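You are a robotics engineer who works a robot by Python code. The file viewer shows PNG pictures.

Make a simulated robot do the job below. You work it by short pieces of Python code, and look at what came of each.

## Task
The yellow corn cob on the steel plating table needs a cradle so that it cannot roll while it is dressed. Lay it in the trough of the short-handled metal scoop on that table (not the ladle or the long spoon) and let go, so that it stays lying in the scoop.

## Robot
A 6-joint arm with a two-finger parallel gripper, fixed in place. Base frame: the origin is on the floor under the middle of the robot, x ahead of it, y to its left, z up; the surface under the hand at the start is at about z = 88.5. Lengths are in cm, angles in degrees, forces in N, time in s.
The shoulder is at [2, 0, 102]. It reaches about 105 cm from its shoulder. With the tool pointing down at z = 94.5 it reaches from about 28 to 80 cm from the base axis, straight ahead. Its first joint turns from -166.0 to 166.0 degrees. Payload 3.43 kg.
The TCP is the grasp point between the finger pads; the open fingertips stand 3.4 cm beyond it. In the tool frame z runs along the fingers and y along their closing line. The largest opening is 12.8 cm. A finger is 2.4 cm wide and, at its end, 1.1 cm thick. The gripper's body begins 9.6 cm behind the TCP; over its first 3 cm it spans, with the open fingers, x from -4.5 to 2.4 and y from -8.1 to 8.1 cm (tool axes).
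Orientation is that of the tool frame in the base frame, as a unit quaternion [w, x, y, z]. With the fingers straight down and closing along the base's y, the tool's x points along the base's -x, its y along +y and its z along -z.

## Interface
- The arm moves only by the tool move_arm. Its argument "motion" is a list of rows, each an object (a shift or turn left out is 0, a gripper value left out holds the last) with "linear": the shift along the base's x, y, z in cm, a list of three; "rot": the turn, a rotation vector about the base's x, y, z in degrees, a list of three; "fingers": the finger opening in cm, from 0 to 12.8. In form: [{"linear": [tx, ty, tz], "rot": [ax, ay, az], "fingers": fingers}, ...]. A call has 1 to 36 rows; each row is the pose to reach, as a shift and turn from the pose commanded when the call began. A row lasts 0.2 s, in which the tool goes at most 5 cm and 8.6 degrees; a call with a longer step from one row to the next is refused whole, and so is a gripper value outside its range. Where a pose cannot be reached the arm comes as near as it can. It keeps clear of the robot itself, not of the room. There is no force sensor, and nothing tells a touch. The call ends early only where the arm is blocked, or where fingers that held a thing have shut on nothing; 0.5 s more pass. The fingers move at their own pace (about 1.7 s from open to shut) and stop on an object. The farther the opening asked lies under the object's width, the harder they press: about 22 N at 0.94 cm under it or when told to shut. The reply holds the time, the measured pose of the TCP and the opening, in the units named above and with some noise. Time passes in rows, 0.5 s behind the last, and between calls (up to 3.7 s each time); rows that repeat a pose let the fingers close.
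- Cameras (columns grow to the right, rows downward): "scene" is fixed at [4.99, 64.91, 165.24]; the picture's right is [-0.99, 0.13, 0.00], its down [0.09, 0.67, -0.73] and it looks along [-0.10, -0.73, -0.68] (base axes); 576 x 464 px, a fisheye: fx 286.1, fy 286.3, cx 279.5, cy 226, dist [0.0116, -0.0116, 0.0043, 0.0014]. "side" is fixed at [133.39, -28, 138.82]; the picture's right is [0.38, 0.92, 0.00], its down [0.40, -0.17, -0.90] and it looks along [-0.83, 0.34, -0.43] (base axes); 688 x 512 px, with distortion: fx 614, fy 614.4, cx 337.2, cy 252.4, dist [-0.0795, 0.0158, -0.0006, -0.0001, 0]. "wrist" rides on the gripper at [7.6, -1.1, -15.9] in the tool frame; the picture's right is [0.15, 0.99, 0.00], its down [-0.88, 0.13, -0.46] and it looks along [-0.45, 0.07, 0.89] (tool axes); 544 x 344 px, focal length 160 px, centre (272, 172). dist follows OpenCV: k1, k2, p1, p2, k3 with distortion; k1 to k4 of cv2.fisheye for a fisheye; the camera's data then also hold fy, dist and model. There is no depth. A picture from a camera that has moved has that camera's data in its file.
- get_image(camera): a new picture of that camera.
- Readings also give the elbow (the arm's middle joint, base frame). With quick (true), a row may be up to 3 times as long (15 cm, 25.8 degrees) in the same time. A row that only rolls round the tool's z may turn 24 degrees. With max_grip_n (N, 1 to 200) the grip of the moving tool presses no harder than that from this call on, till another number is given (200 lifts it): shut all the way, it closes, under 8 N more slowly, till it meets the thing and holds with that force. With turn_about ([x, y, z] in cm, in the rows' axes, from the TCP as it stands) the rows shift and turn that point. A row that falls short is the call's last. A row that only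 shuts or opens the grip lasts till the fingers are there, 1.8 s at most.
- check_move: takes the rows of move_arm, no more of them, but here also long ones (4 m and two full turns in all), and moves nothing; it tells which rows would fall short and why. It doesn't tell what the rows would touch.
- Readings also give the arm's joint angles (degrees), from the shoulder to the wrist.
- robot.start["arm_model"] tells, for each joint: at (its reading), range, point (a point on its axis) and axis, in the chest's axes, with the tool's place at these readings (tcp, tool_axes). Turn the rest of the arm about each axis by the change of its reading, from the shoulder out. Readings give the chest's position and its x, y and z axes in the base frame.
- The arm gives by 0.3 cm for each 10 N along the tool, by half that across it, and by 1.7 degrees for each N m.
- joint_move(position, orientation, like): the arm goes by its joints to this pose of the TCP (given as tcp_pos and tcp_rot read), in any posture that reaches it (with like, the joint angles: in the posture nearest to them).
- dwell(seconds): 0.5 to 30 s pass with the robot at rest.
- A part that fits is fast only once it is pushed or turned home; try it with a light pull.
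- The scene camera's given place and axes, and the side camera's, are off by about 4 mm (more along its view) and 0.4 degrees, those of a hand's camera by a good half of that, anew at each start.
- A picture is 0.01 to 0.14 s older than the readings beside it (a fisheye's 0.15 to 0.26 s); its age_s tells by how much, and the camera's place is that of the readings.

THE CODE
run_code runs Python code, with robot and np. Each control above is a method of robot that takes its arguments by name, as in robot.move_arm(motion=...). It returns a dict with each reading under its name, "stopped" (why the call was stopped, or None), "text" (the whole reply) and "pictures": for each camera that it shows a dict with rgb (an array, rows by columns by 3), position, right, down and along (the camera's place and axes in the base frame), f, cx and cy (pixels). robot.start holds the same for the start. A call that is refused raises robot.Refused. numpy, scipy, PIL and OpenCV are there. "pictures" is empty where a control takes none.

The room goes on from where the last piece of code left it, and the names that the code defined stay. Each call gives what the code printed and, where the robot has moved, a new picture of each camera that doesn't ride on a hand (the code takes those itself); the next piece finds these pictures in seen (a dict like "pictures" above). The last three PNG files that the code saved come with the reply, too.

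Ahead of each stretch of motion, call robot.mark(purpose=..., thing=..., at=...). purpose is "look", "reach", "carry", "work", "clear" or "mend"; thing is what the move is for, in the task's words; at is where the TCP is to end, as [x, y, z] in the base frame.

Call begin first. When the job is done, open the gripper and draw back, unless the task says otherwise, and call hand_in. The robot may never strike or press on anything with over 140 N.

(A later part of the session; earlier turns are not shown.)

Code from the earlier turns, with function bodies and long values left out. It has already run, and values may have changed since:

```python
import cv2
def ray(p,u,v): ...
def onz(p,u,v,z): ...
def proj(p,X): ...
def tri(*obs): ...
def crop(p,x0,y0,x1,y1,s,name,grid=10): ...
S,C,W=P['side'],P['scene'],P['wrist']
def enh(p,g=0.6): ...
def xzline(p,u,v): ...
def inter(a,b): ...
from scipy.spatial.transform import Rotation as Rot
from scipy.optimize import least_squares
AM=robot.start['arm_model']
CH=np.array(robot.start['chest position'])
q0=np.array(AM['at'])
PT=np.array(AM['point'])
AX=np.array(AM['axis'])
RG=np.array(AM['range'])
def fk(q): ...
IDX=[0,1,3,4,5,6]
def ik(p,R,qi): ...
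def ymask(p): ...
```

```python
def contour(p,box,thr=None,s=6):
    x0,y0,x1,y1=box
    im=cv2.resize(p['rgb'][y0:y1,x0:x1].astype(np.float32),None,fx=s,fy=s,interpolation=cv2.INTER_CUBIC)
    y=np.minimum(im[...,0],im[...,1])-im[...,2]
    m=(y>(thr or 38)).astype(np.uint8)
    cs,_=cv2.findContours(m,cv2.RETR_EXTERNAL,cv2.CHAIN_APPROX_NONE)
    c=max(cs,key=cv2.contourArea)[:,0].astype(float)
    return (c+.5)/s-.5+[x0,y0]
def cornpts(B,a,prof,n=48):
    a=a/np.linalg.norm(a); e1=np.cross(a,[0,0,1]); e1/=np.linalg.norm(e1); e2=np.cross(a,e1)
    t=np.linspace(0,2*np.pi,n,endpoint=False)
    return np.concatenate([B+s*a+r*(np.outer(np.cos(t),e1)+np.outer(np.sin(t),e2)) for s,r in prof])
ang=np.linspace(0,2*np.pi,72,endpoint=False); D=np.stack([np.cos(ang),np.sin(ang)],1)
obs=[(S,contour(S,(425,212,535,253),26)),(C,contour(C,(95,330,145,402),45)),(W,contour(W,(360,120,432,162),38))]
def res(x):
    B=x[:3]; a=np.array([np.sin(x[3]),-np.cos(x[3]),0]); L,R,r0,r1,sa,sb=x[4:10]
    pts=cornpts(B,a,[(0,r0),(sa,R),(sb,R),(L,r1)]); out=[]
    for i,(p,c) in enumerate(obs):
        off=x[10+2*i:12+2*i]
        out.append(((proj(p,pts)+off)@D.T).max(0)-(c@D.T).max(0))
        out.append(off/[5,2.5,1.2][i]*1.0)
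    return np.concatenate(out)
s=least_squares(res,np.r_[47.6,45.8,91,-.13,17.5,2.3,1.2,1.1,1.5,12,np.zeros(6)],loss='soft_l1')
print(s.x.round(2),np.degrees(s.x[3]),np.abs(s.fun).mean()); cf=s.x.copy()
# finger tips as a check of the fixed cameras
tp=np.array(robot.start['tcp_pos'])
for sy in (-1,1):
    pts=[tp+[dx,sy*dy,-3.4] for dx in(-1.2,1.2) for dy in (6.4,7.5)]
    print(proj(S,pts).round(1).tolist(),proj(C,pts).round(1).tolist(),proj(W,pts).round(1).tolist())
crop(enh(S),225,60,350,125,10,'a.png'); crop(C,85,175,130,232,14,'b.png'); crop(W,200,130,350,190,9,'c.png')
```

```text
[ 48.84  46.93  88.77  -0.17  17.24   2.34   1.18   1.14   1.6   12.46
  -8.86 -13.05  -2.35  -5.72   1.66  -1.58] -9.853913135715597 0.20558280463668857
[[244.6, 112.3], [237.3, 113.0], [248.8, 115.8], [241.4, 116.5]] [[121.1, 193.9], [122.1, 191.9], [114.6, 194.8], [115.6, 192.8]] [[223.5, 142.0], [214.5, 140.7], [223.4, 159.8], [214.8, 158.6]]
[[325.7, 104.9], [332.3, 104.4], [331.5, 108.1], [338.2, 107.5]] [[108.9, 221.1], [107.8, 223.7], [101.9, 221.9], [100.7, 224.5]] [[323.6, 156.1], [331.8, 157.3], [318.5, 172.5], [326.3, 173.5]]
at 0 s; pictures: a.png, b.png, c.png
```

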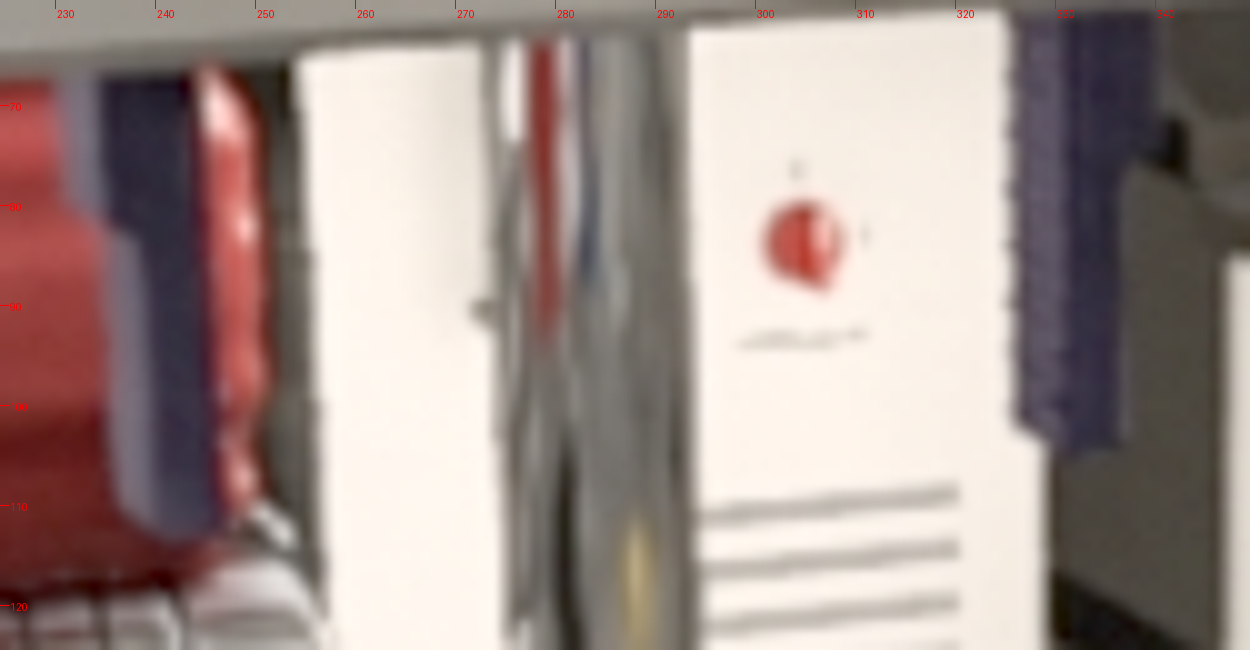

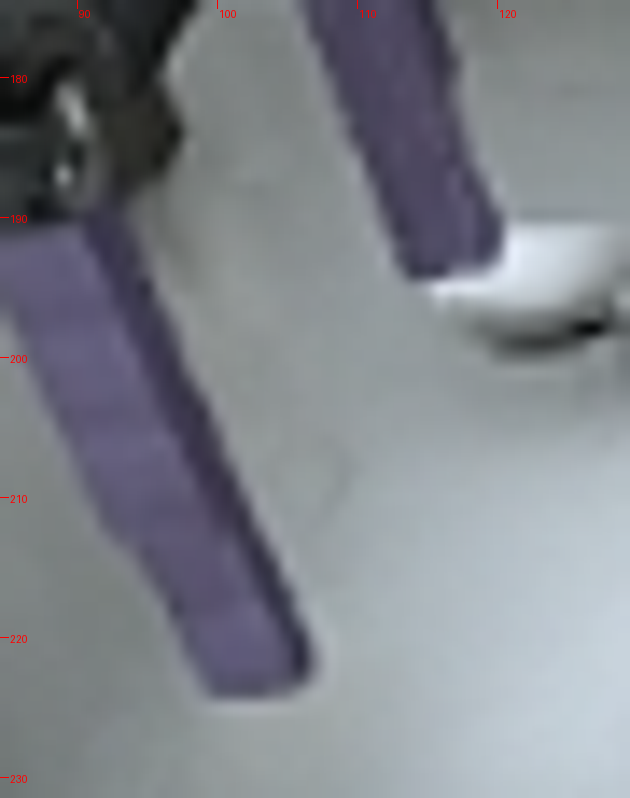

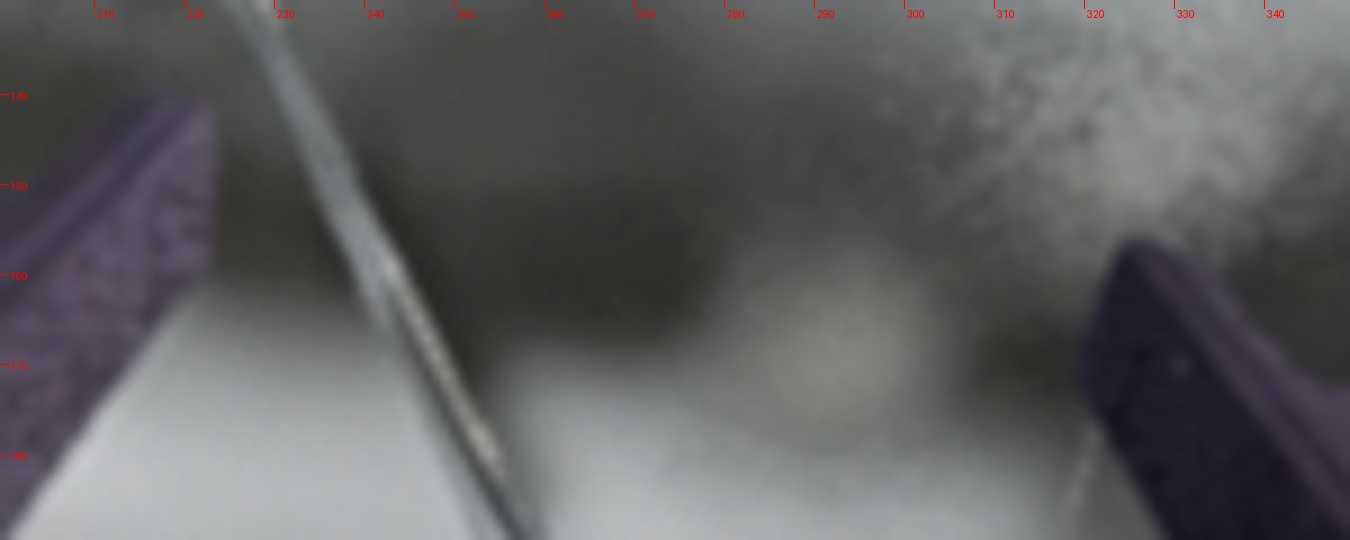

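```python
def shifted(p,du,dv):
    q=dict(p); q['cx']=p['cx']+du; q['cy']=p['cy']+dv; return q
S2=shifted(S,-1.2,-2.3); C2=shifted(C,-1.6,-0.1)
obs=[(S2,obs[0][1]),(C2,obs[1][1]),(W,obs[2][1])]
def res2(x):
    r=res(x); return np.r_[r,x[10:]/np.repeat([3,1.5,1],2)*3]
s=least_squares(res2,np.r_[47.6,45.8,91,-.13,17.5,2.3,1.2,1.1,1.5,12,np.zeros(6)])
print(s.x.round(2),np.degrees(s.x[3])); cf=s.x.copy()
def rrect(c,psi,L,Wd,r,z,n=8):
    a=np.array([np.sin(psi),np.cos(psi)]); b=np.array([a[1],-a[0]]); pts=[]
    for k,(sa,sb) in enumerate([(1,1),(-1,1),(-1,-1),(1,-1)]):
        for t in np.linspace(k*np.pi/2,(k+1)*np.pi/2,n):
            pts.append(np.r_[c+a*(sa*(L/2-r)+r*np.cos(t))+b*(sb*(Wd/2-r)+r*np.sin(t)),z])
    return np.array(pts)
def dpoly(poly,pts):
    A=poly; B=np.roll(poly,-1,0); out=[]
    for p in np.array(pts,float):
        t=np.clip(((p-A)*(B-A)).sum(1)/((B-A)**2).sum(1),0,1); out.append(np.linalg.norm(A+t[:,None]*(B-A)-p,axis=1).min())
    return np.array(out)
rimS=[(270,407.7),(285,405.3),(310,401.3),(340,396.2),(350,395),(357,397.5),(361,402),(366,412),(371,423),(373,429),(370,434),(362,438),(340,442),(310,447),(282,452.3),(273,452.5),(267,448),(263,436),(259,421),(258.3,415),(263,409.8)]
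botS=[(283,482),(310,477.3),(340,471.5),(362,467),(370,463),(273,480.7),(267,476)]
rimC=[(52.3,257),(58,246),(62,240),(65,238.3),(72,239),(73.7,240.5),(69,249),(63,258),(58,259.3)]
botC=[(60,265.5),(66,265.5),(69,262.5),(76.5,249.5)]
def rs(x):
    c=x[:2]; rim=rrect(c,x[2],x[3],x[4],x[5],x[6]); bot=rrect(c,x[2],x[3]+x[8],x[4]+x[8],x[5],x[7])
    return np.r_[dpoly(proj(S2,rim)+x[9:11],rimS),dpoly(proj(S2,bot)+x[9:11],botS),dpoly(proj(C2,rim)+x[11:13],rimC),dpoly(proj(C2,bot)+x[11:13],botC),x[9:11]/3,x[11:13]/1.5,(x[7]-88.5)*3]
s=least_squares(rs,np.r_[84.6,-10.5,.14,11.7,7.2,1.3,93.3,88.5,0.2,0,0,0,0]); sf=s.x.copy(); print(sf.round(2),np.degrees(sf[2]),np.abs(s.fun).mean())
print('floor edge',[onz(shifted(S2,*sf[9:11]),310,427.5,z).round(2) for z in (88.5,88.8,89.1)], onz(shifted(S2,*sf[9:11]),310,401.3,sf[6]))
```

```text
[ 4.817e+01  4.577e+01  9.055e+01 -1.800e-01  1.714e+01  2.320e+00
  9.600e-01  1.110e+00  1.820e+00  1.213e+01 -1.290e+00 -1.760e+00
 -5.500e-01 -3.000e-02  2.100e-01 -3.200e-01] -10.092436051049706
[ 84.69 -10.39   0.14  11.73   7.2    1.47  92.92  88.68   0.    -0.58
  -0.59  -0.77  -0.54] 7.909136590250998 0.2706813803864988
floor edge [array([80.63, -9.56, 88.5 ]), array([80.95, -9.67, 88.8 ]), array([81.26, -9.78, 89.1 ])] [81.19326229 -9.67801162 92.92069733]
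at 0 s; pictures: none, as the robot has not moved
```

```python
PROF=[(0,1.1),(1.7,2.32),(12.1,2.32),(17.1,1.1)]
def boxd(P_,lo,hi):
    d=np.maximum(np.maximum(np.array(lo)-P_,P_-np.array(hi)),0); return np.linalg.norm(d,axis=1)
def armspheres(q):
    p,R,T=fk(q); out=[]
    tf=lambda i,x:T[i][0]@np.array(x)+T[i][1]
    out.append(np.r_[tf(3,PT[3]),6.5])
    for t in np.linspace(-.3,1,22): out.append(np.r_[tf(3,PT[4]+t*(PT[5]-PT[4])),4.2])
    for y in(-3,0,3): out.append(np.r_[tf(4,PT[5]+[0,y,0]),4.8])
    for x in(-4.5,2.4):
        for y in(-8.5,-4,0,4,8.5):
            for z in(-9.6,-14): out.append(np.r_[p+R@[x,y,z],.3])
    out.append(np.r_[p+R@[7.6,-1.1,-17],3.5]); out.append(np.r_[p+R@[0,0,-19],4.5])
    return np.array(out)
def shelfclear(q):
    s=armspheres(q); return (boxd(s[:,:3],[52,-80,130.3],[102,120,136])-s[:,3]).min()
def placepose(th,sg=10.5,dep=2.1,al=26,ph=0,gap=.5,c=None,psi=None,floor=88.9):
    c=sf[:2] if c is None else c; psi=sf[2] if psi is None else psi
    a=np.array([np.sin(psi),np.cos(psi),0]); al=np.radians(al); Z=np.array([0,0,1.])
    u=a*np.cos(al)-Z*np.sin(al); n=a*np.sin(al)+Z*np.cos(al)
    B=np.r_[c,0]+a*(5.75-gap-1.1*np.sin(al)); B[2]=floor+2.32*np.cos(al)-1.7*np.sin(al)
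    G=B-u*sg
    R=np.stack([u,np.cross(-n,u),-n],1)@Rot.from_euler('x',-th,degrees=True).as_matrix()@Rot.from_euler('y',-ph,degrees=True).as_matrix()
    return G-R[:,2]*dep,R,B,u
def fingerclear(p,R,gap):
    rim=rrect(sf[:2],sf[2],sf[3],sf[4],sf[5],sf[6]); rim=np.concatenate([rim+t*(np.roll(rim,-1,0)-rim) for t in np.linspace(0,1,30)])
    L=(rim-p)@R
    return min(boxd(L,[-1.2,gap/2,-9],[1.2,gap/2+1.1,3.4]).min(),boxd(L,[-1.2,-gap/2-1.1,-9],[1.2,-gap/2,3.4]).min())
for ph in (0,15):
 for th in (15,20,25,30,40):
    p,R,B,u=placepose(th,ph=ph)
    q,e=ik(p,R,[0,55,0,40,-30,60,90]); q2,e2=ik(p+[0,0,6],R,q)
    print(ph,th,p.round(1),R[:,2].round(2),q.round(0),round(e,2),round(e2,2),'shelf',shelfclear(q).round(1),shelfclear(q2).round(1),'finger',[fingerclear(p,R,g).round(2) for g in(4.5,5.5,6.5)])
print(shelfclear(q0))
```

```text
0 15 [ 83.6 -14.1  96.7] [ 0.2  -0.46 -0.87] [  2.  59.   0.  37. -28.  72.  98.] 0.0 0.0 shelf 4.8 -0.3 finger [np.float64(0.03), np.float64(0.0), np.float64(0.0)]
0 20 [ 83.5 -14.1  96.6] [ 0.28 -0.46 -0.84] [  2.  53.   0.  49. -30.  62. 102.] 0.0 0.0 shelf 2.8 0.3 finger [np.float64(0.0), np.float64(0.0), np.float64(0.0)]
0 25 [ 83.3 -14.1  96.6] [ 0.36 -0.45 -0.81] [  2.  49.   0.  58. -33.  53. 106.] 0.0 0.0 shelf 1.9 -0.8 finger [np.float64(0.0), np.float64(0.0), np.float64(0.0)]
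0 30 [ 83.1 -14.1  96.5] [ 0.44 -0.44 -0.78] [  2.  45.   0.  66. -38.  44. 110.] 0.0 0.0 shelf 1.8 -1.2 finger [np.float64(0.0), np.float64(0.0), np.float64(0.0)]
0 40 [ 82.8 -14.1  96.3] [ 0.59 -0.42 -0.69] [  3.  41.   0.  78. -52.  30. 124.] 0.0 0.0 shelf 2.7 -0.3 finger [np.float64(0.0), np.float64(0.0), np.float64(0.0)]
15 15 [ 83.7 -13.6  96.4] [ 0.16 -0.67 -0.73] [ -2.  63.   0.  34. -44.  77. 107.] 0.0 0.0 shelf 7.6 2.9 finger [np.float64(0.0), np.float64(0.0), np.float64(0.0)]
15 20 [ 83.5 -13.6  96.3] [ 0.24 -0.67 -0.7 ] [ -2.  57.   0.  47. -47.  68. 114.] 0.0 0.0 shelf 5.3 2.9 finger [np.float64(0.0), np.float64(0.0), np.float64(0.0)]
15 25 [ 83.4 -13.6  96.3] [ 0.32 -0.67 -0.67] [ -2.  53.   0.  57. -52.  60. 121.] 0.0 0.0 shelf 4.2 1.5 finger [np.float64(0.0), np.float64(0.0), np.float64(0.0)]
15 30 [ 83.2 -13.6  96.2] [ 0.4  -0.66 -0.64] [ -2.  50.   0.  64. -57.  54. 128.] 0.0 0.0 shelf 3.8 1.0 finger [np.float64(0.0), np.float64(0.0), np.float64(0.0)]
15 40 [ 82.9 -13.7  96. ] [ 0.54 -0.64 -0.55] [ -2.  45.   0.  76. -73.  43. 146.] 0.0 0.0 shelf 4.3 1.5 finger [np.float64(0.0), np.float64(0.0), np.float64(0.0)]
0.8936600000000012
at 0 s; pictures: none, as the robot has not moved
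```

```python
for sg,dep in [(11,2.3),(11.4,2.3),(11.4,2.5),(11.8,2.3)]:
  for ph,th in [(15,12),(15,14),(20,14)]:
    p,R,B,u=placepose(th,sg,dep,ph=ph,psi=np.radians(6))
    q,e=ik(p,R,[0,55,0,40,-30,60,90]); q2,e2=ik(p+[0,0,6],R,q)
    print(sg,dep,ph,th,p.round(1),q.round(0),round(e,2),round(e2,2),q2[3].round(),'shelf',shelfclear(q).round(1),shelfclear(q2).round(1),'finger',[float(fingerclear(p,R,g).round(2)) for g in(4.5,5.5,6.5)])
def pickpose(B,psi,sg=11.4,dep=2.3,ph=15,th=0):
    u=np.array([np.sin(psi),np.cos(psi),0]); n=np.array([0,0,1.])
    R=np.stack([u,np.cross(-n,u),-n],1)@Rot.from_euler('x',-th,degrees=True).as_matrix()@Rot.from_euler('y',-ph,degrees=True).as_matrix()
    return np.array(B)-u*sg-R[:,2]*dep,R
def q2R(q): return Rot.from_quat([q[1],q[2],q[3],q[0]]).as_matrix()
def ease(n,a=.25):
    t=(np.arange(n)+.5)/n; v=np.minimum(1,np.minimum(t,1-t)/a); v=np.sin(v*np.pi/2); return np.cumsum(v)/v.sum()
def bez(pts,t):
    pts=[np.array(p,float) for p in pts]
    while len(pts)>1: pts=[a+(b-a)*t for a,b in zip(pts,pts[1:])]
    return pts[0]
def slerp(Ra,Rb,t): return Rot.from_rotvec(Rot.from_matrix(Rb@Ra.T).as_rotvec()*t).as_matrix()@Ra
def torows(path,p0,R0):
    rows=[]
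    for p,R,g in path:
        r={'linear':(p-p0).round(3).tolist(),'rot':Rot.from_matrix(R@R0.T).as_rotvec(degrees=True).round(3).tolist()}
        if g is not None: r['fingers']=round(float(g),2)
        rows.append(r)
    return rows
def audit(path,p0,R0,q):
    for p,R,g in path:
        q,e=ik(p,R,q); print(p.round(1),'step',np.linalg.norm(p-p0).round(1),np.degrees(Rot.from_matrix(R@R0.T).magnitude()).round(1),q.round(0),round(e,2),'shelf',shelfclear(q).round(1)); p0,R0=p,R
    return q
cp=np.array(robot.start['tcp_pos']); cR=q2R(robot.start['tcp_rot'])
CB=np.array([48.1,45.75,90.75]); cpsi=np.radians(10)
pg,Rg=pickpose(CB,cpsi); pp,Rp=pickpose(CB+[0,1,6.5],cpsi,th=6)
path=[(bez([cp,[39,8,113],[41,30,104],pp],t),slerp(cR,Rp,t),8.5) for t in ease(16)]
audit(path,cp,cR,q0)
print(robot.check_move(motion=torows(path,cp,cR))['text'])
```

```text
11 2.3 15 12 [ 83.9 -14.   96.8] [ -2.  67.   0.  27. -43.  81. 102.] 0.0 0.38 11.0 shelf 8.3 2.4 finger [0.16, 0.0, 0.0]
11 2.3 15 14 [ 83.8 -14.   96.7] [ -2.  63.   0.  35. -44.  76. 105.] 0.0 0.0 23.0 shelf 7.3 2.4 finger [0.1, 0.0, 0.0]
11 2.3 20 14 [ 83.8 -13.8  96.6] [ -3.  65.   0.  33. -49.  78. 108.] 0.0 0.0 23.0 shelf 8.5 3.9 finger [0.04, 0.0, 0.0]
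11.4 2.3 15 12 [ 83.8 -14.3  96.9] [ -2.  67.   0.  27. -43.  81. 102.] 0.0 0.38 11.0 shelf 8.1 2.2 finger [0.1, 0.09, 0.09]
11.4 2.3 15 14 [ 83.7 -14.3  96.9] [ -2.  63.   0.  35. -44.  76. 105.] 0.0 0.0 23.0 shelf 7.1 2.3 finger [0.01, 0.0, 0.0]
11.4 2.3 20 14 [ 83.8 -14.2  96.8] [ -3.  65.   0.  34. -49.  78. 107.] 0.0 0.0 23.0 shelf 8.3 3.7 finger [0.05, 0.05, 0.07]
11.4 2.5 15 12 [ 83.8 -14.2  97.1] [ -2.  67.   0.  27. -43.  81. 102.] 0.0 0.39 11.0 shelf 7.9 2.1 finger [0.27, 0.21, 0.21]
11.4 2.5 15 14 [ 83.7 -14.2  97.1] [ -2.  63.   0.  35. -44.  76. 105.] 0.0 0.0 23.0 shelf 7.0 2.1 finger [0.18, 0.11, 0.11]
11.4 2.5 20 14 [ 83.7 -14.   96.9] [ -3.  65.   0.  34. -49.  78. 107.] 0.0 0.0 23.0 shelf 8.3 3.6 finger [0.13, 0.13, 0.13]
11.8 2.3 15 12 [ 83.8 -14.7  97.1] [ -2.  66.   0.  27. -43.  81. 101.] 0.0 0.37 11.0 shelf 7.9 2.1 finger [0.38, 0.38, 0.4]
11.8 2.3 15 14 [ 83.7 -14.7  97.1] [ -2.  63.   0.  35. -44.  76. 105.] 0.0 0.0 23.0 shelf 7.0 2.1 finger [0.32, 0.32, 0.35]
11.8 2.3 20 14 [ 83.7 -14.5  97. ] [ -3.  64.   0.  34. -49.  78. 107.] 0.0 0.0 23.0 shelf 8.2 3.5 finger [0.41, 0.41, 0.44]
[ 46.    0.3 121.3] step 0.6 1.5 [-1. -0.  0. 89. -0. 91.  2.] 0.0 shelf 1.0
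[ 45.2   1.5 120.2] step 1.8 4.3 [-2. -2.  0. 93. -0. 88.  8.] 0.0 shelf 1.4
[ 44.1   3.4 118.6] step 2.8 6.4 [-6. -4.  0. 97. -1. 85. 18.] 0.0 shelf 1.9
[ 43.1   6.  116.6] step 3.4 7.6 [-10.  -6.   0. 102.  -3.  81.  30.] 0.0 shelf 2.2
[ 42.3   9.  114.7] step 3.6 7.8 [-15.  -6.   0. 105.  -4.  78.  43.] 0.0 shelf 2.8
[ 41.8  12.2 112.7] step 3.7 7.8 [-21.  -5.   0. 107.  -6.  76.  57.] 0.0 shelf 4.0
[ 41.6  15.4 110.8] step 3.8 7.8 [-26.  -3.   0. 108.  -8.  74.  70.] 0.0 shelf 5.4
[ 41.5  18.8 109. ] step 3.8 7.8 [-31.  -1.   0. 108.  -9.  72.  83.] 0.0 shelf 6.4
[ 41.7  22.1 107.3] step 3.7 7.8 [-35.   3.   0. 106. -11.  71.  96.] 0.0 shelf 6.0
[ 42.1  25.2 105.6] step 3.6 7.8 [-38.   7.   0. 104. -12.  71. 108.] 0.0 shelf 5.5
[ 42.7  28.2 104. ] step 3.4 7.8 [-41.  12.   0. 100. -13.  72. 119.] 0.0 shelf 4.8
[ 43.5  31.  102.6] step 3.2 7.8 [-43.  16.   0.  97. -13.  73. 128.] 0.0 shelf 4.1
[ 44.3  33.3 101.3] step 2.8 7.6 [-44.  21.   0.  92. -14.  74. 137.] 0.0 shelf 3.6
[ 45.2  34.9 100.3] step 2.1 6.4 [-45.  25.   0.  89. -14.  75. 144.] 0.0 shelf 3.3
[45.8 35.9 99.7] step 1.3 4.3 [-45.  27.   0.  86. -14.  76. 149.] 0.0 shelf 3.2
[46.  36.1 99.5] step 0.4 1.5 [-45.  28.   0.  85. -14.  77. 150.] 0.0 shelf 3.1
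every row is in reach
at 0 s; pictures: scene, side
```

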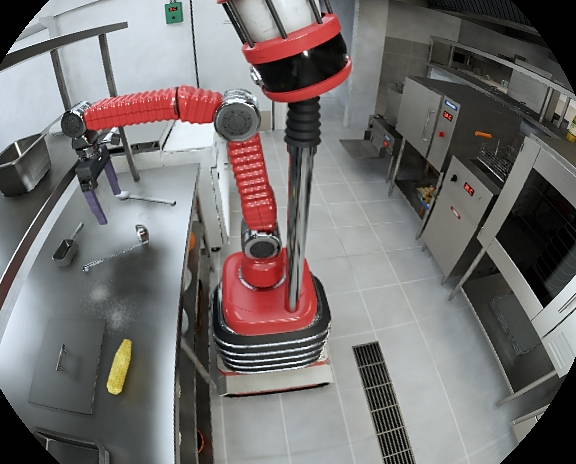

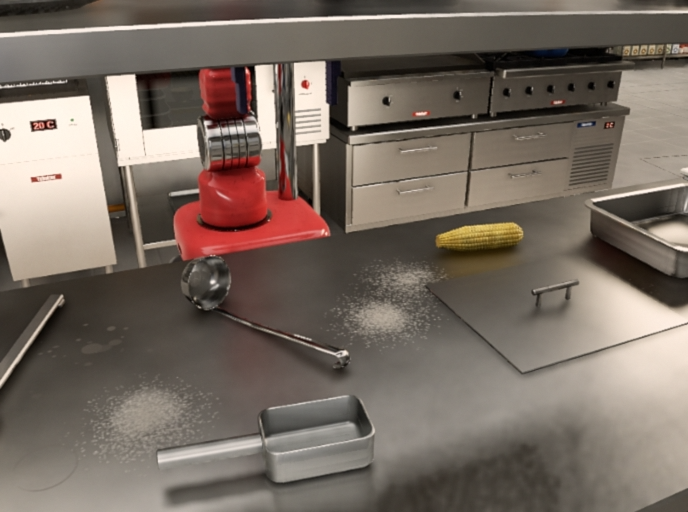

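```python
SG,DEP,PH=11.6,2.35,18
pp,Rp=pickpose(CB+[0,1.2,6.0],cpsi,SG,DEP,PH,th=6)
path=[(bez([cp,[38,7,114],[41,30,104],pp],t),slerp(cR,Rp,t**1.15),12.8-4.3*t) for t in ease(17)]
audit(path,cp,cR,q0)
def go(path,**kw):
    global cp,cR,last
    last=robot.move_arm(motion=torows(path,cp,cR),**kw)
    print(last['text'])
    if last['stopped'] is None: cp,cR=path[-1][0].copy(),path[-1][1].copy()
    else: cp,cR=np.array(last['tcp_pos']),q2R(last['tcp_rot'])
    return last
robot.mark(purpose='reach',thing='yellow corn cob',at=pickpose(CB,cpsi,SG,DEP,PH)[0].round(1).tolist())
go(path)
P1={c:robot.get_image(camera=c)['pictures'][c] for c in ['scene','side','wrist']}
crop(P1['wrist'],122,0,422,260,4,'a.png',20); crop(enh(P1['side']),390,130,570,290,6,'b.png'); crop(P1['scene'],40,280,190,440,6,'c.png')
```

```text
[ 46.    0.2 121.4] step 0.5 0.7 [-0. -0.  0. 89.  0. 91.  1.] 0.0 shelf 1.1
[ 45.2   1.1 120.5] step 1.5 2.6 [-2. -2.  0. 92. -0. 89.  5.] 0.0 shelf 1.7
[ 44.    2.8 119.1] step 2.4 4.6 [-4. -4.  0. 96. -1. 86. 12.] 0.0 shelf 2.4
[ 42.9   5.  117.4] step 3.0 6.1 [ -8.  -6.   0. 101.  -2.  83.  22.] 0.0 shelf 2.9
[ 42.1   7.7 115.6] step 3.3 6.7 [-13.  -7.   0. 104.  -4.  80.  34.] 0.0 shelf 3.3
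[ 41.5  10.6 113.8] step 3.5 7.0 [-18.  -7.   0. 107.  -5.  77.  46.] 0.0 shelf 4.0
[ 41.2  13.6 112. ] step 3.6 7.2 [-23.  -5.   0. 108.  -7.  75.  59.] 0.0 shelf 5.1
[ 41.1  16.8 110.2] step 3.6 7.4 [-28.  -3.   0. 108.  -9.  73.  72.] 0.0 shelf 6.3
[ 41.3  20.  108.5] step 3.6 7.6 [-33.   0.   0. 107. -11.  72.  85.] 0.0 shelf 6.7
[ 41.6  23.1 106.7] step 3.6 7.8 [-37.   4.   0. 106. -12.  72.  97.] 0.0 shelf 6.2
[ 42.1  26.2 105.1] step 3.5 7.9 [-40.   9.   0. 103. -13.  72. 109.] 0.0 shelf 5.5
[ 42.8  29.  103.5] step 3.3 8.0 [-42.  14.   0.  99. -14.  73. 119.] 0.0 shelf 4.8
[ 43.6  31.5 102.1] step 3.1 8.1 [-44.  18.   0.  95. -15.  74. 129.] 0.0 shelf 4.2
[ 44.4  33.7 100.8] step 2.7 7.9 [-45.  23.   0.  90. -15.  76. 138.] 0.0 shelf 3.8
[45.2 35.2 99.8] step 2.0 6.6 [-46.  27.   0.  87. -15.  78. 145.] 0.0 shelf 3.6
[45.8 36.  99.2] step 1.2 4.4 [-46.  29.   0.  84. -15.  79. 150.] 0.0 shelf 3.6
[46.  36.3 99. ] step 0.4 1.5 [-46.  30.   0.  83. -15.  80. 151.] 0.0 shelf 3.6
time_s: 4.7
tcp_pos: [46.03, 36.16, 99.06]
tcp_rot: [0.141, 0.762, 0.627, -0.087]
finger_gap: 8.37
joint angles: [-46.0, 29.4, 0.0, 83.3, -15.1, 79.8, 151.6]
elbow: [17.91, 16.75, 134.92]
joints allow a turn about the tool's z of: [20.0, -320.0]
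chest position: [0.06, -0.07, 101.76]
chest axes: [[1.0, -0.0003, -0.0003], [0.0003, 1.0, -0.0001], [0.0003, 0.0001, 1.0]]
at 5 s; pictures: scene, side, a.png, b.png, c.png
```

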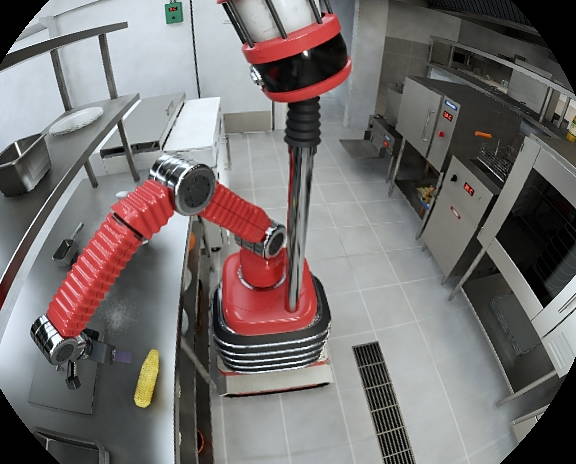

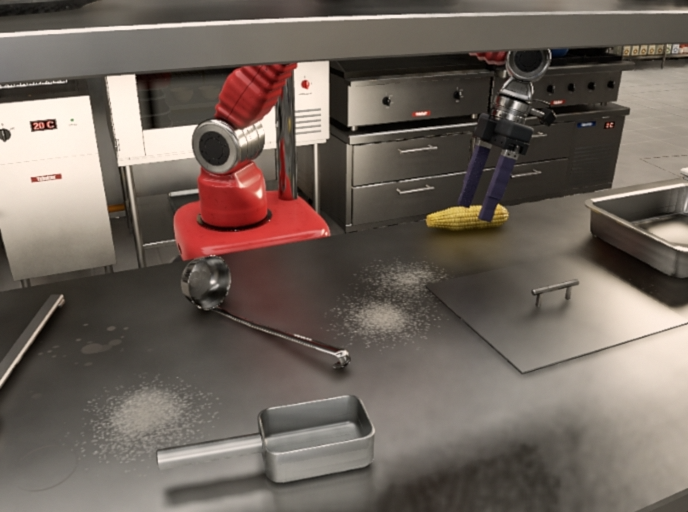

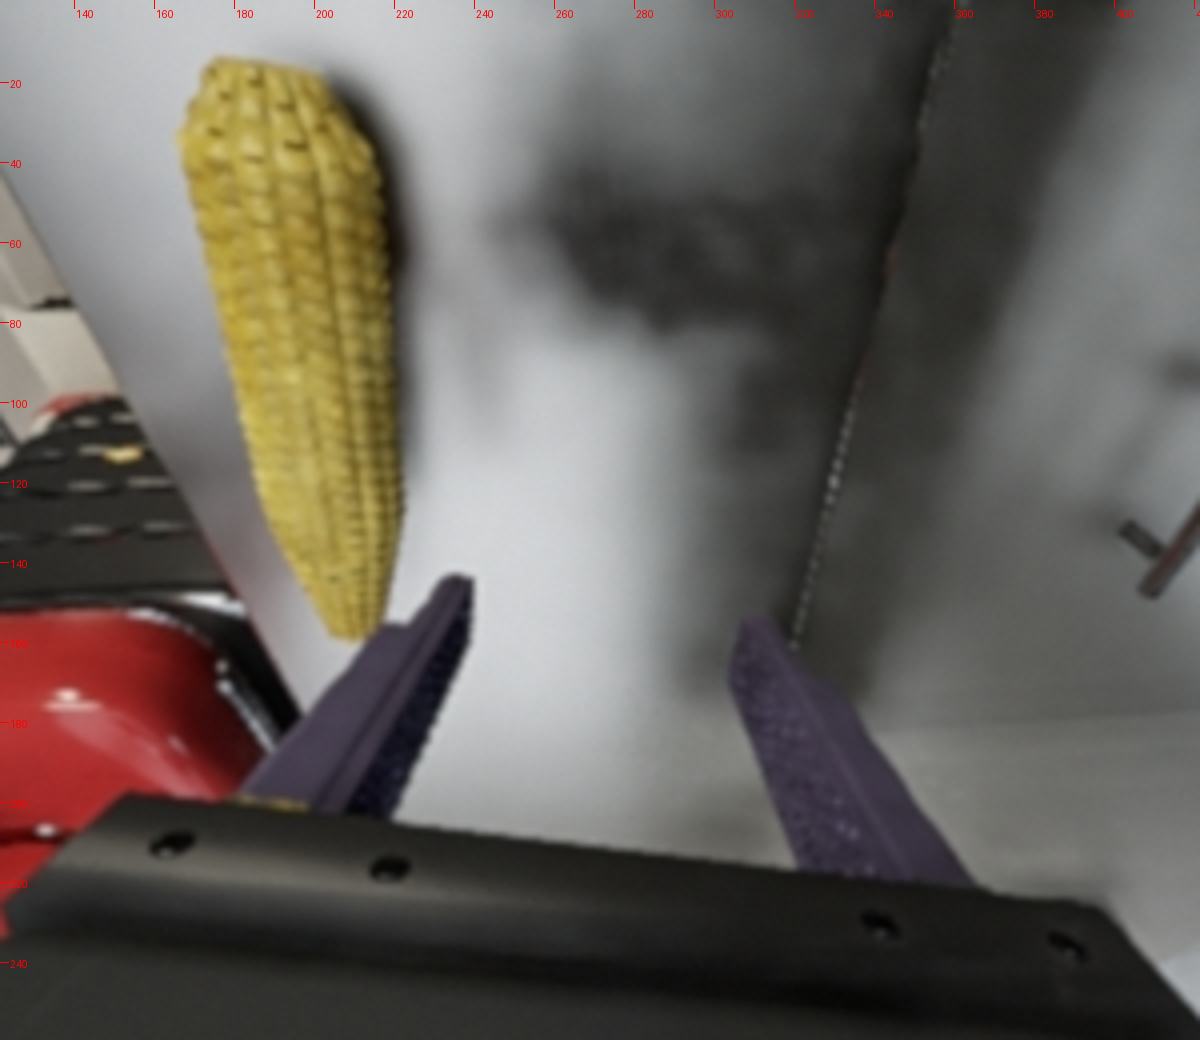

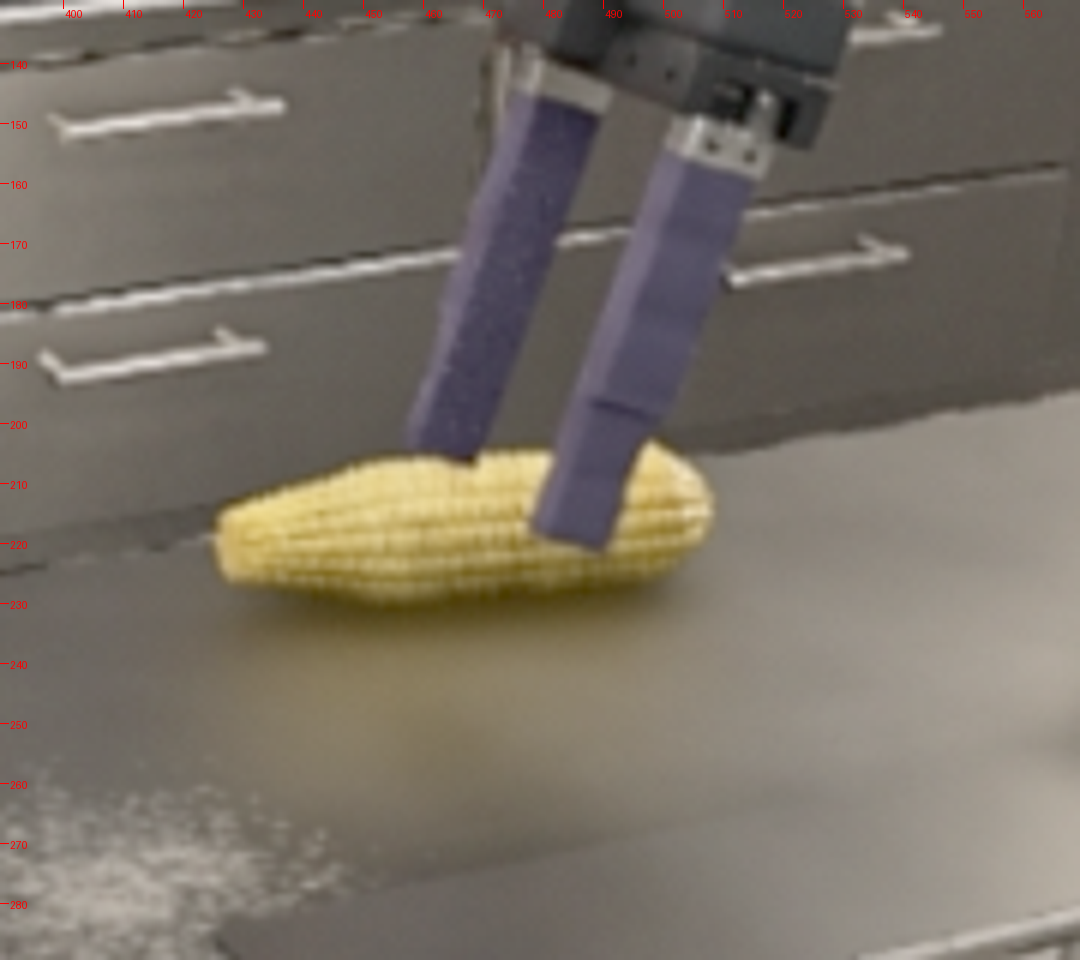

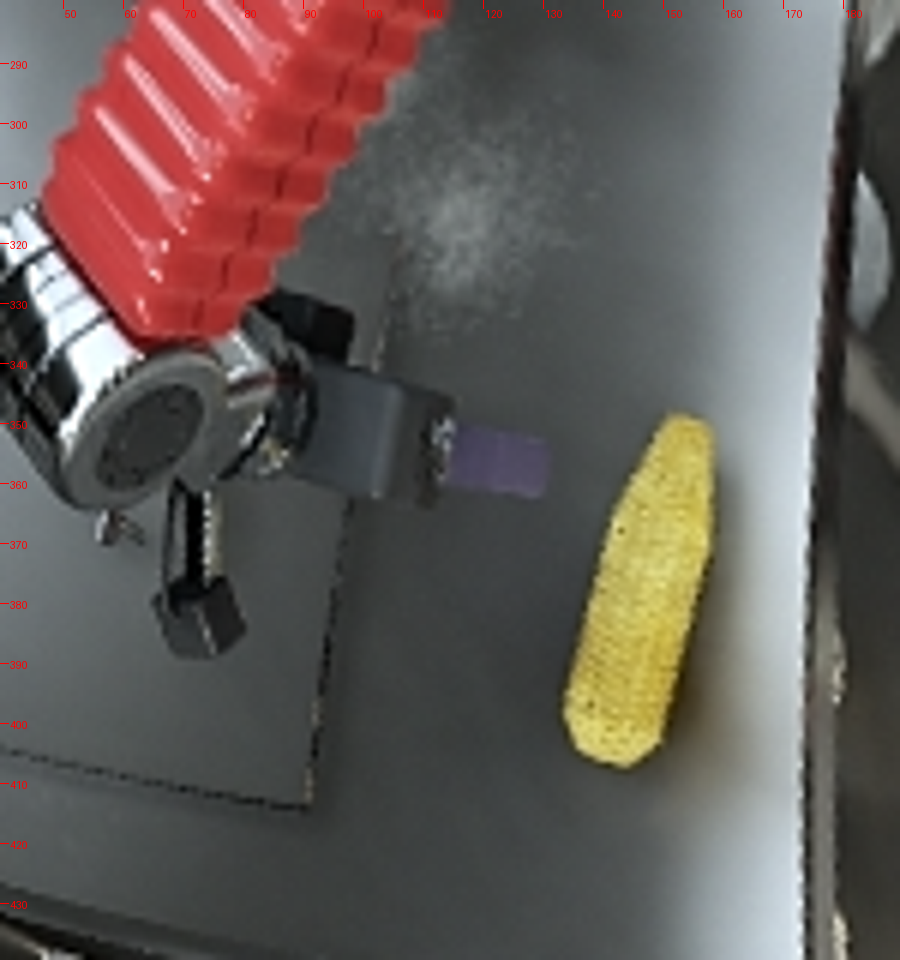

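```python
r=robot.get_image(camera='wrist'); print(r['time_s'])
P2={c:robot.get_image(camera=c)['pictures'][c] for c in ['scene','side','wrist']}
for PP in (P1,P2):
    print(contour(PP['wrist'],(150,0,260,175),45).mean(0),contour(PP['scene'],(120,335,180,420),45).mean(0))
print(contour(seen['scene'],(120,335,180,420),45).mean(0))
def fitcorn(obs,x0,sig,free_tilt=False,shape=None):
    def f(x):
        B=x[:3]; a=-np.array([np.sin(x[3]),np.cos(x[3]),0]); L,R,r0,r1,sa,sb=x[4:10]
        pts=cornpts(B,a,[(0,r0),(sa,R),(sb,R),(L,r1)]); out=[]
        for i,(p,c) in enumerate(obs):
            off=x[10+2*i:12+2*i]
            out.append((((proj(p,pts)+off)@D.T).max(0)-(c@D.T).max(0))/3)
            out.append(off/sig[i])
        return np.concatenate(out)
    s=least_squares(f,np.r_[x0,17.1,2.3,1.1,1.1,1.7,12.1,np.zeros(2*len(obs))]); return s.x
ob=[(shifted(P2['side'],-1.2,-2.3),contour(P2['side'],(415,195,520,230),30)),(shifted(P2['scene'],-1.6,-.1),contour(P2['scene'],(120,335,180,420),45)),(P2['wrist'],contour(P2['wrist'],(160,0,260,175),38))]
x=fitcorn(ob,[39.5,47,90.7,.17],[3,1.5,1.5]); print(x.round(2),np.degrees(x[3]))
tp=np.array(last['tcp_pos']); tR=q2R(last['tcp_rot']); g=last['finger_gap']/2
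for sy in (-1,1):
    pts=[tp+tR@[dx,sy*dy,3.4] for dx in(-1.2,1.2) for dy in (g,g+1.1)]
    for o in ob: print(sy,proj(o[0],pts).round(1).tolist())
print('lid edge',[onz(P2['wrist'],u,v,88.7).round(2) for u,v in [(356,15),(330,120),(320,160)]],[onz(C2,u,v,88.7).round(2) for u,v in [(91,413),(97,370),(106,320)]],onz(S2,426,286,88.7),onz(W,400,168,88.7))
crop(P2['wrist'],122,0,422,260,4,'a.png',20)
crop(P2['scene'],0,60,200,260,5,'b.png',20)
```

```text
Traceback (most recent call last):
  File "code12", line 2, in <module>
    r=robot.get_image(camera='wrist'); print(r['time_s'])
                                             ~^^^^^^^^^^
KeyError: 'time_s'
at 5 s; pictures: none, as the robot has not moved
```

```python
print(r['text'])
P2={c:robot.get_image(camera=c)['pictures'][c] for c in ['scene','side','wrist']}
for PP in (P1,P2):
    print(contour(PP['wrist'],(160,0,260,175),45).mean(0),contour(PP['scene'],(120,335,180,420),45).mean(0))
def fitcorn(obs,x0,sig):
    def f(x):
        B=x[:3]; a=-np.array([np.sin(x[3]),np.cos(x[3]),0]); L,R,r0,r1,sa,sb=x[4:10]
        pts=cornpts(B,a,[(0,r0),(sa,R),(sb,R),(L,r1)]); out=[]
        for i,(p,c) in enumerate(obs):
            off=x[10+2*i:12+2*i]
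            out.append((((proj(p,pts)+off)@D.T).max(0)-(c@D.T).max(0))/3)
            out.append(off/sig[i])
        return np.concatenate(out)
    s=least_squares(f,np.r_[x0,17.1,2.3,1.1,1.1,1.7,12.1,np.zeros(2*len(obs))]); return s.x
ob=[(shifted(P2['side'],-1.2,-2.3),contour(P2['side'],(415,195,520,230),30)),(shifted(P2['scene'],-1.6,-.1),contour(P2['scene'],(120,335,180,420),45)),(P2['wrist'],contour(P2['wrist'],(160,0,260,175),38))]
x=fitcorn(ob,[39.5,47,90.7,.17],[3,1.5,1.5]); print(x.round(2),np.degrees(x[3]))
tp=np.array(last['tcp_pos']); tR=q2R(last['tcp_rot']); g=last['finger_gap']/2
for sy in (-1,1):
    pts=[tp+tR@[dx,sy*dy,3.4] for dx in(-1.2,1.2) for dy in (g,g+1.1)]
    for o in ob: print(sy,proj(o[0],pts).round(1).tolist())
print('lid edge',[onz(P2['wrist'],u,v,88.7).round(2) for u,v in [(356,15),(330,120),(320,160)]],[onz(C2,u,v,88.7).round(2) for u,v in [(91,413),(97,370),(106,320)]],onz(S2,426,286,88.7),onz(W,400,168,88.7))
crop(P2['wrist'],122,0,422,260,4,'a.png',20)
crop(P2['scene'],0,60,200,260,5,'b.png',20)
```

```text
taken
[197.27958683  83.27039566] [147.37352941 378.69575163]
[197.35953878  83.32879106] [147.35305011 378.69509804]
[39.   48.31 90.3   0.2  17.01  2.28  1.17  1.05  1.43 11.86  1.17 -2.67
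 -1.32  1.49 -0.72 -0.27] 11.33158267388322
-1 [[457.7, 205.9], [455.5, 204.4], [468.7, 208.7], [466.4, 207.2]]
-1 [[128.4, 351.0], [131.9, 351.9], [127.0, 359.4], [130.6, 360.3]]
-1 [[241.4, 161.7], [233.0, 160.6], [242.5, 144.2], [233.6, 143.0]]
1 [[476.2, 218.2], [478.8, 219.9], [487.7, 221.1], [490.4, 222.9]]
1 [[102.9, 344.3], [99.8, 343.3], [101.5, 352.3], [98.3, 351.4]]
1 [[303.6, 170.0], [311.5, 171.0], [307.9, 153.4], [316.3, 154.5]]
lid edge [array([55.63, 47.73, 88.7 ]), array([55.53, 35.88, 88.7 ]), array([55.43, 27.45, 88.7 ])] [array([55.94, 52.19, 88.7 ]), array([55.82, 38.42, 88.7 ]), array([56.01, 20.56, 88.7 ])] [55.92851928 20.1703452  88.7       ] [55.5882695  45.03163186 88.7       ]
at 5 s; pictures: a.png, b.png
```

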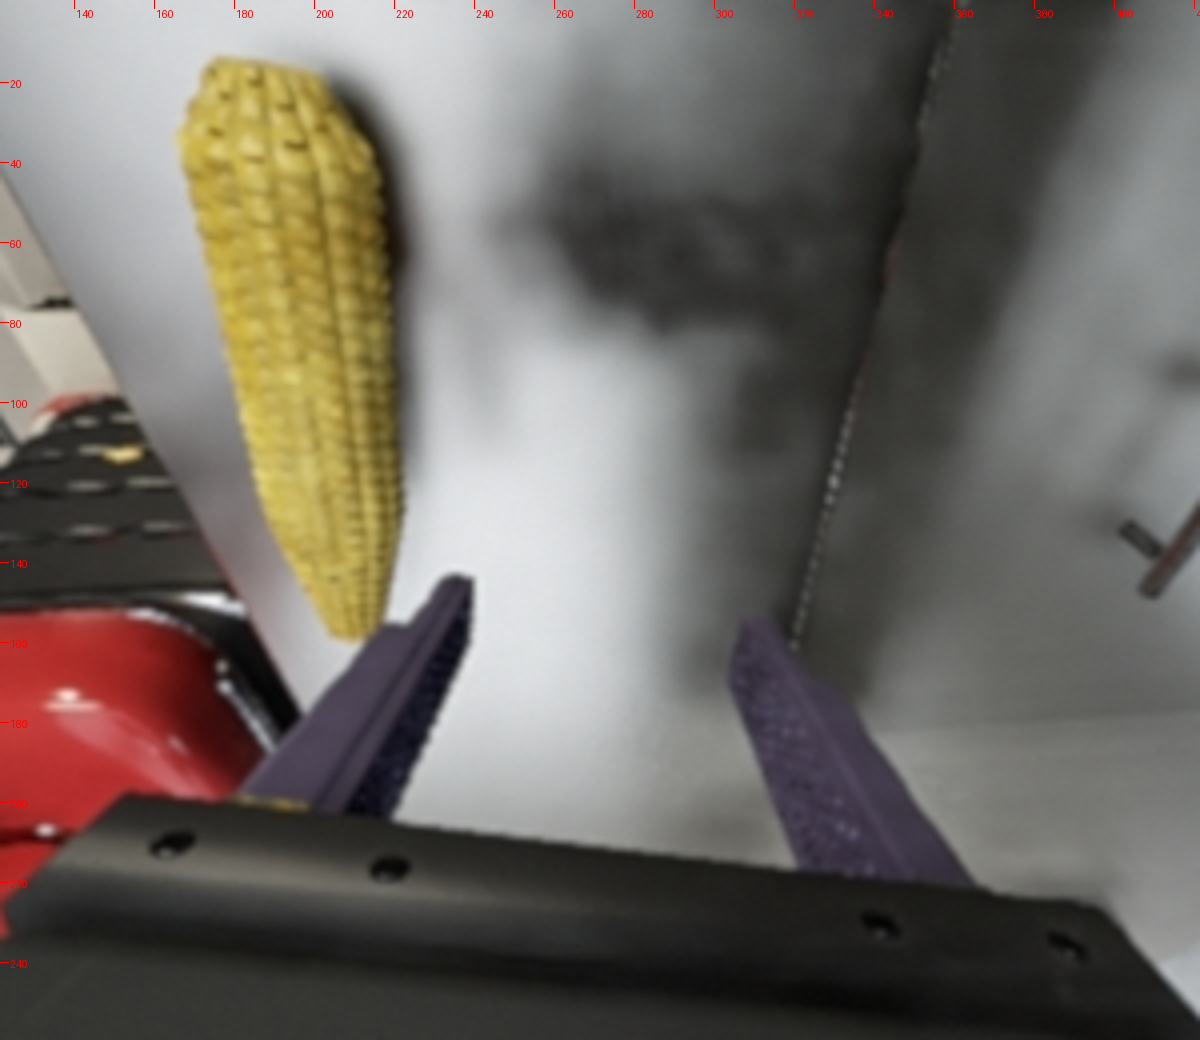

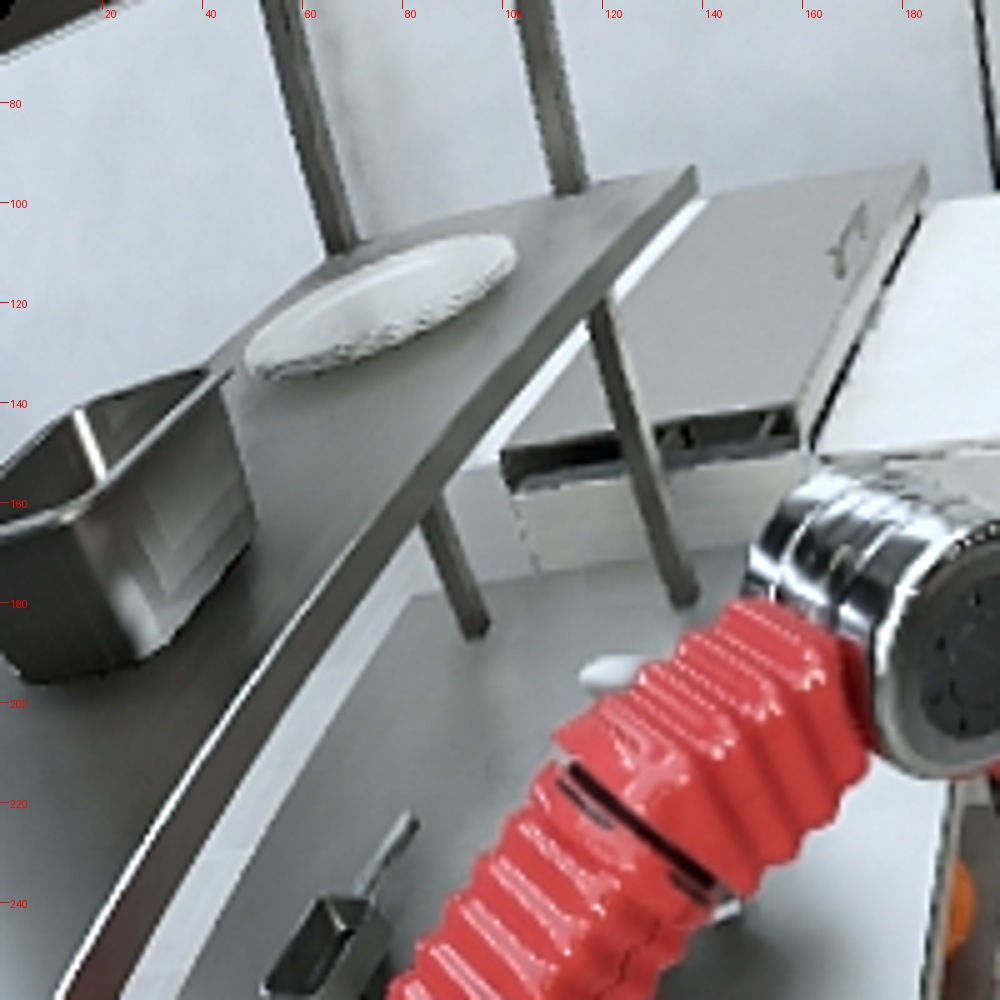

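```python
def corr(p,e):
    q=dict(p); M=np.stack([p['right'],p['down'],p['along']],1)
    q['position']=p['position']+M@e[:3]; M2=M@Rot.from_rotvec(e[3:6],degrees=True).as_matrix()
    q['right'],q['down'],q['along']=M2.T; return q
T0=(np.array(robot.start['tcp_pos']),q2R(robot.start['tcp_rot'])); T1=(tp,tR)
# (camera, picture, tool pose, tool point, pixel)
FO=[('side',S,T0,[1.2,6.4,3.4],(326,102.3)),('side',S,T0,[-1.2,7.5,3.4],(337,104.5)),('side',S,T0,[1.2,-7.5,3.4],(236,110.5)),('side',S,T0,[-1.2,-6.4,3.4],(247,113.3)),
 ('side',P2['side'],T1,[1.2,5.3,3.4],(490.2,221.1)),('side',P2['side'],T1,[-1.2,4.2,3.4],(477.2,216.5)),('side',P2['side'],T1,[1.2,-4.2,3.4],(468.8,206.9)),
 ('scene',C,T0,[0,7.5,3.4],(102.8,224.1)),('scene',C,T0,[0,-6.4,3.4],(116.7,194.2)),('scene',P2['scene'],T1,[0,-5.35,3.4],(130.6,357.4)),
 ('wrist',W,T0,[1.2,-6.4,3.4],(223.4,141)),('wrist',W,T0,[1.2,6.4,3.4],(323.6,155.3)),('wrist',W,T0,[-1.2,-6.4,3.4],(223.2,159.5)),('wrist',W,T0,[-1.2,6.4,3.4],(318.7,172)),
 ('wrist',P2['wrist'],T1,[1.2,-4.25,3.4],(240.2,143.4)),('wrist',P2['wrist'],T1,[1.2,4.25,3.4],(307,153.2))]
CO=[(0,'side',S,obs[0][1]),(0,'scene',C,obs[1][1]),(0,'wrist',W,obs[2][1]),(1,'side',P2['side'],ob[0][1]),(1,'scene',P2['scene'],ob[1][1]),(1,'wrist',P2['wrist'],ob[2][1])]
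SIG=np.r_[[.35,.35,.6,.3,.3,.3]*2,[.2,.2,.3,.17,.17,.17]]
def ba(x):
    E={'side':x[:6],'scene':x[6:12],'wrist':x[12:18]}; out=[x[:18]/SIG]
    zt=x[18]; out.append([(zt-88.5)/.4]); L,R,r0,r1,sa,sb=x[19:25]
    for k,c,p,ct in CO:
        bx,by,ps=x[25+3*k:28+3*k]
        pts=cornpts(np.array([bx,by,zt+R]),-np.array([np.sin(ps),np.cos(ps),0]),[(0,r0),(sa,R),(sb,R),(L,r1)])
        out.append(((proj(corr(p,E[c]),pts)@D.T).max(0)-(ct@D.T).max(0))/2.5)
    for c,p,T,tpnt,px in FO: out.append((proj(corr(p,E[c]),T[0]+T[1]@tpnt)[0]-px)/1.0)
    y=x[31:38]; rim=rrect(y[:2],*y[2:7]); bot=rrect(y[:2],*y[2:6],zt); s_,c_=corr(S,E['side']),corr(C,E['scene'])
    out+= [dpoly(proj(s_,rim),rimS),dpoly(proj(s_,bot),botS),dpoly(proj(c_,rim),rimC),dpoly(proj(c_,bot),botC)]
    A,B_,C_=[np.r_[x[38+2*i:40+2*i],zt+.15] for i in range(3)]
    out+=[proj(s_,A)[0]-(426,285.7),proj(c_,A)[0]-(106,319.3),proj(s_,B_)[0]-(523,372.3),(proj(c_,B_)[0]-(49,317))/1.5,proj(c_,C_)[0]-(91,413.6)]
    out.append(dpoly(proj(corr(P2['wrist'],E['wrist']),np.array([A,C_])),[(356,15),(330,120),(320,160)]))
    out.append(dpoly(proj(corr(W,E['wrist']),np.array([A,C_])),[(390,166),(417,170)]))
    return np.concatenate(out)
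s=least_squares(ba,np.r_[np.zeros(18),88.5,17,2.3,1.1,1.1,1.6,12,48.1,45.7,.17,39,48.3,.2,sf[:7],55.9,20.2,82,20.2,55.9,52.2]); X=s.x
sd=np.sqrt(np.diag(np.linalg.inv(s.jac.T@s.jac)))
np.set_printoptions(suppress=True)
print(X[:18].reshape(3,6).round(2)); print('zt',X[18],sd[18]); print(X[19:31].round(2)); print(X[31:38].round(2),sd[31:38].round(2)); print(X[38:].round(2),s.cost)
```

```text
[[ 0.09  0.2  -0.12 -0.18  0.02  0.18]
 [-0.25 -0.15  0.7   0.    0.33 -0.29]
 [ 0.1   0.07 -0.13 -0.04 -0.12 -0.05]]
zt 88.46484415932363 0.10954533586624053
[16.9   2.23  1.18  1.02  1.36 12.21 47.99 45.28  0.18 39.07 48.37  0.2 ]
[ 84.65 -10.54   0.14  11.75   7.21   1.47  92.78] [0.2  0.13 0.01 0.1  0.11 0.17 0.12]
[55.71 20.15 81.96 20.08 55.7  51.92] 24.111056230779827
at 5 s; pictures: none, as the robot has not moved
```

```python
E={'side':X[:6],'scene':X[6:12],'wrist':X[12:18]}
PROF=[(0,1.18),(1.4,2.25),(12.15,2.25),(16.9,1.03)]
CB=np.array([X[28],X[29],90.7]); cpsi=X[30]; SG=11.5; DEP=2.3
pg,Rg=pickpose(CB,cpsi,SG,DEP,PH)
def arcpath(ctrl,n,a=.3):
    ts=np.linspace(0,1,300); pts=np.array([bez(ctrl,t) for t in ts]); L=np.r_[0,np.cumsum(np.linalg.norm(np.diff(pts,axis=0),axis=1))]
    return [(bez(ctrl,np.interp(e*L[-1],L,ts)),e) for e in ease(n,a)]
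up=pg+[0,.6,7]
path=[(p,slerp(cR,Rg,min(1,t*1.4)),8.5) for p,t in arcpath([cp,up+[1.5,0,0],up+[-.4,0,0],pg],10)]
audit(path,cp,cR,last['joint angles'])
dense=[(s_,np.interp(s_,*zip(*PROF))) for s_ in np.linspace(0,16.9,50)]
cpts=cornpts(CB,-np.array([np.sin(cpsi),np.cos(cpsi),0]),dense)
cl=[min(boxd((cpts-p)@R,[-1.2,g/2,-9],[1.2,g/2+1.2,3.4]).min(),boxd((cpts-p)@R,[-1.2,-g/2-1.2,-9],[1.2,-g/2,3.4]).min()) for p,R,g in path]
print(np.round(cl,1)); ck=robot.check_move(motion=torows(path,cp,cR))['text']; print(ck)
def snap(): return {c:corr(robot.get_image(camera=c)['pictures'][c],E[c]) for c in ['scene','side','wrist']}
now=contour(robot.get_image(camera='wrist')['pictures']['wrist'],(160,0,260,175),45).mean(0); print(now)
if min(cl)>1.0 and 'every row' in ck and abs(now[0]-197.3)<2:
    robot.mark(purpose='reach',thing='yellow corn cob',at=pg.round(1).tolist())
    go(path); P3=snap()
    crop(P3['wrist'],122,0,422,260,4,'a.png',20); crop(enh(P3['side']),390,130,570,290,6,'b.png')
```

```text
[45.5 36.4 99. ] step 0.5 0.3 [-46.  29.   0.  84. -15.  80. 152.] 0.0 shelf 3.7
[44.3 36.7 99.2] step 1.3 0.8 [-47.  29.   0.  84. -14.  80. 152.] 0.0 shelf 4.2
[42.6 37.2 99.3] step 1.8 1.1 [-48.  28.   0.  85. -13.  81. 153.] 0.0 shelf 5.0
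[40.8 37.6 99.4] step 1.8 1.1 [-49.  27.   0.  87. -11.  81. 154.] 0.0 shelf 5.9
[39.  38.  99.1] step 1.8 1.1 [-50.  26.   0.  88. -10.  81. 155.] 0.0 shelf 7.1
[37.6 38.1 98.1] step 1.8 1.1 [-51.  26.   0.  90.  -9.  80. 156.] 0.0 shelf 8.5
[37.  38.1 96.4] step 1.8 0.8 [-51.  26.   0.  92.  -8.  78. 156.] 0.0 shelf 9.8
[36.8 37.9 94.6] step 1.8 0.0 [-51.  27.   0.  93.  -8.  76. 156.] 0.0 shelf 11.1
[36.9 37.8 93.4] step 1.3 0.0 [-51.  28.   0.  94.  -8.  74. 156.] 0.0 shelf 12.1
[36.9 37.8 92.9] step 0.5 0.0 [-51.  28.   0.  95.  -8.  74. 157.] 0.0 shelf 12.4
[3.3 2.7 2.4 2.6 2.9 3.  2.5 1.9 2.  2. ]
every row is in reach
[197.24370079  83.2947944 ]
time_s: 7.0
tcp_pos: [36.63, 37.56, 92.94]
tcp_rot: [0.099, 0.766, 0.623, -0.123]
finger_gap: 8.37
joint angles: [-51.3, 27.8, 0.0, 95.0, -8.4, 73.7, 156.5]
elbow: [15.78, 17.16, 135.18]
joints allow a turn about the tool's z of: [10.0, -320.0]
chest position: [0.05, -0.07, 101.76]
chest axes: [[1.0, -0.0003, -0.0002], [0.0003, 1.0, -0.0001], [0.0002, 0.0001, 1.0]]
at 7 s; pictures: scene, side, a.png, b.png
```

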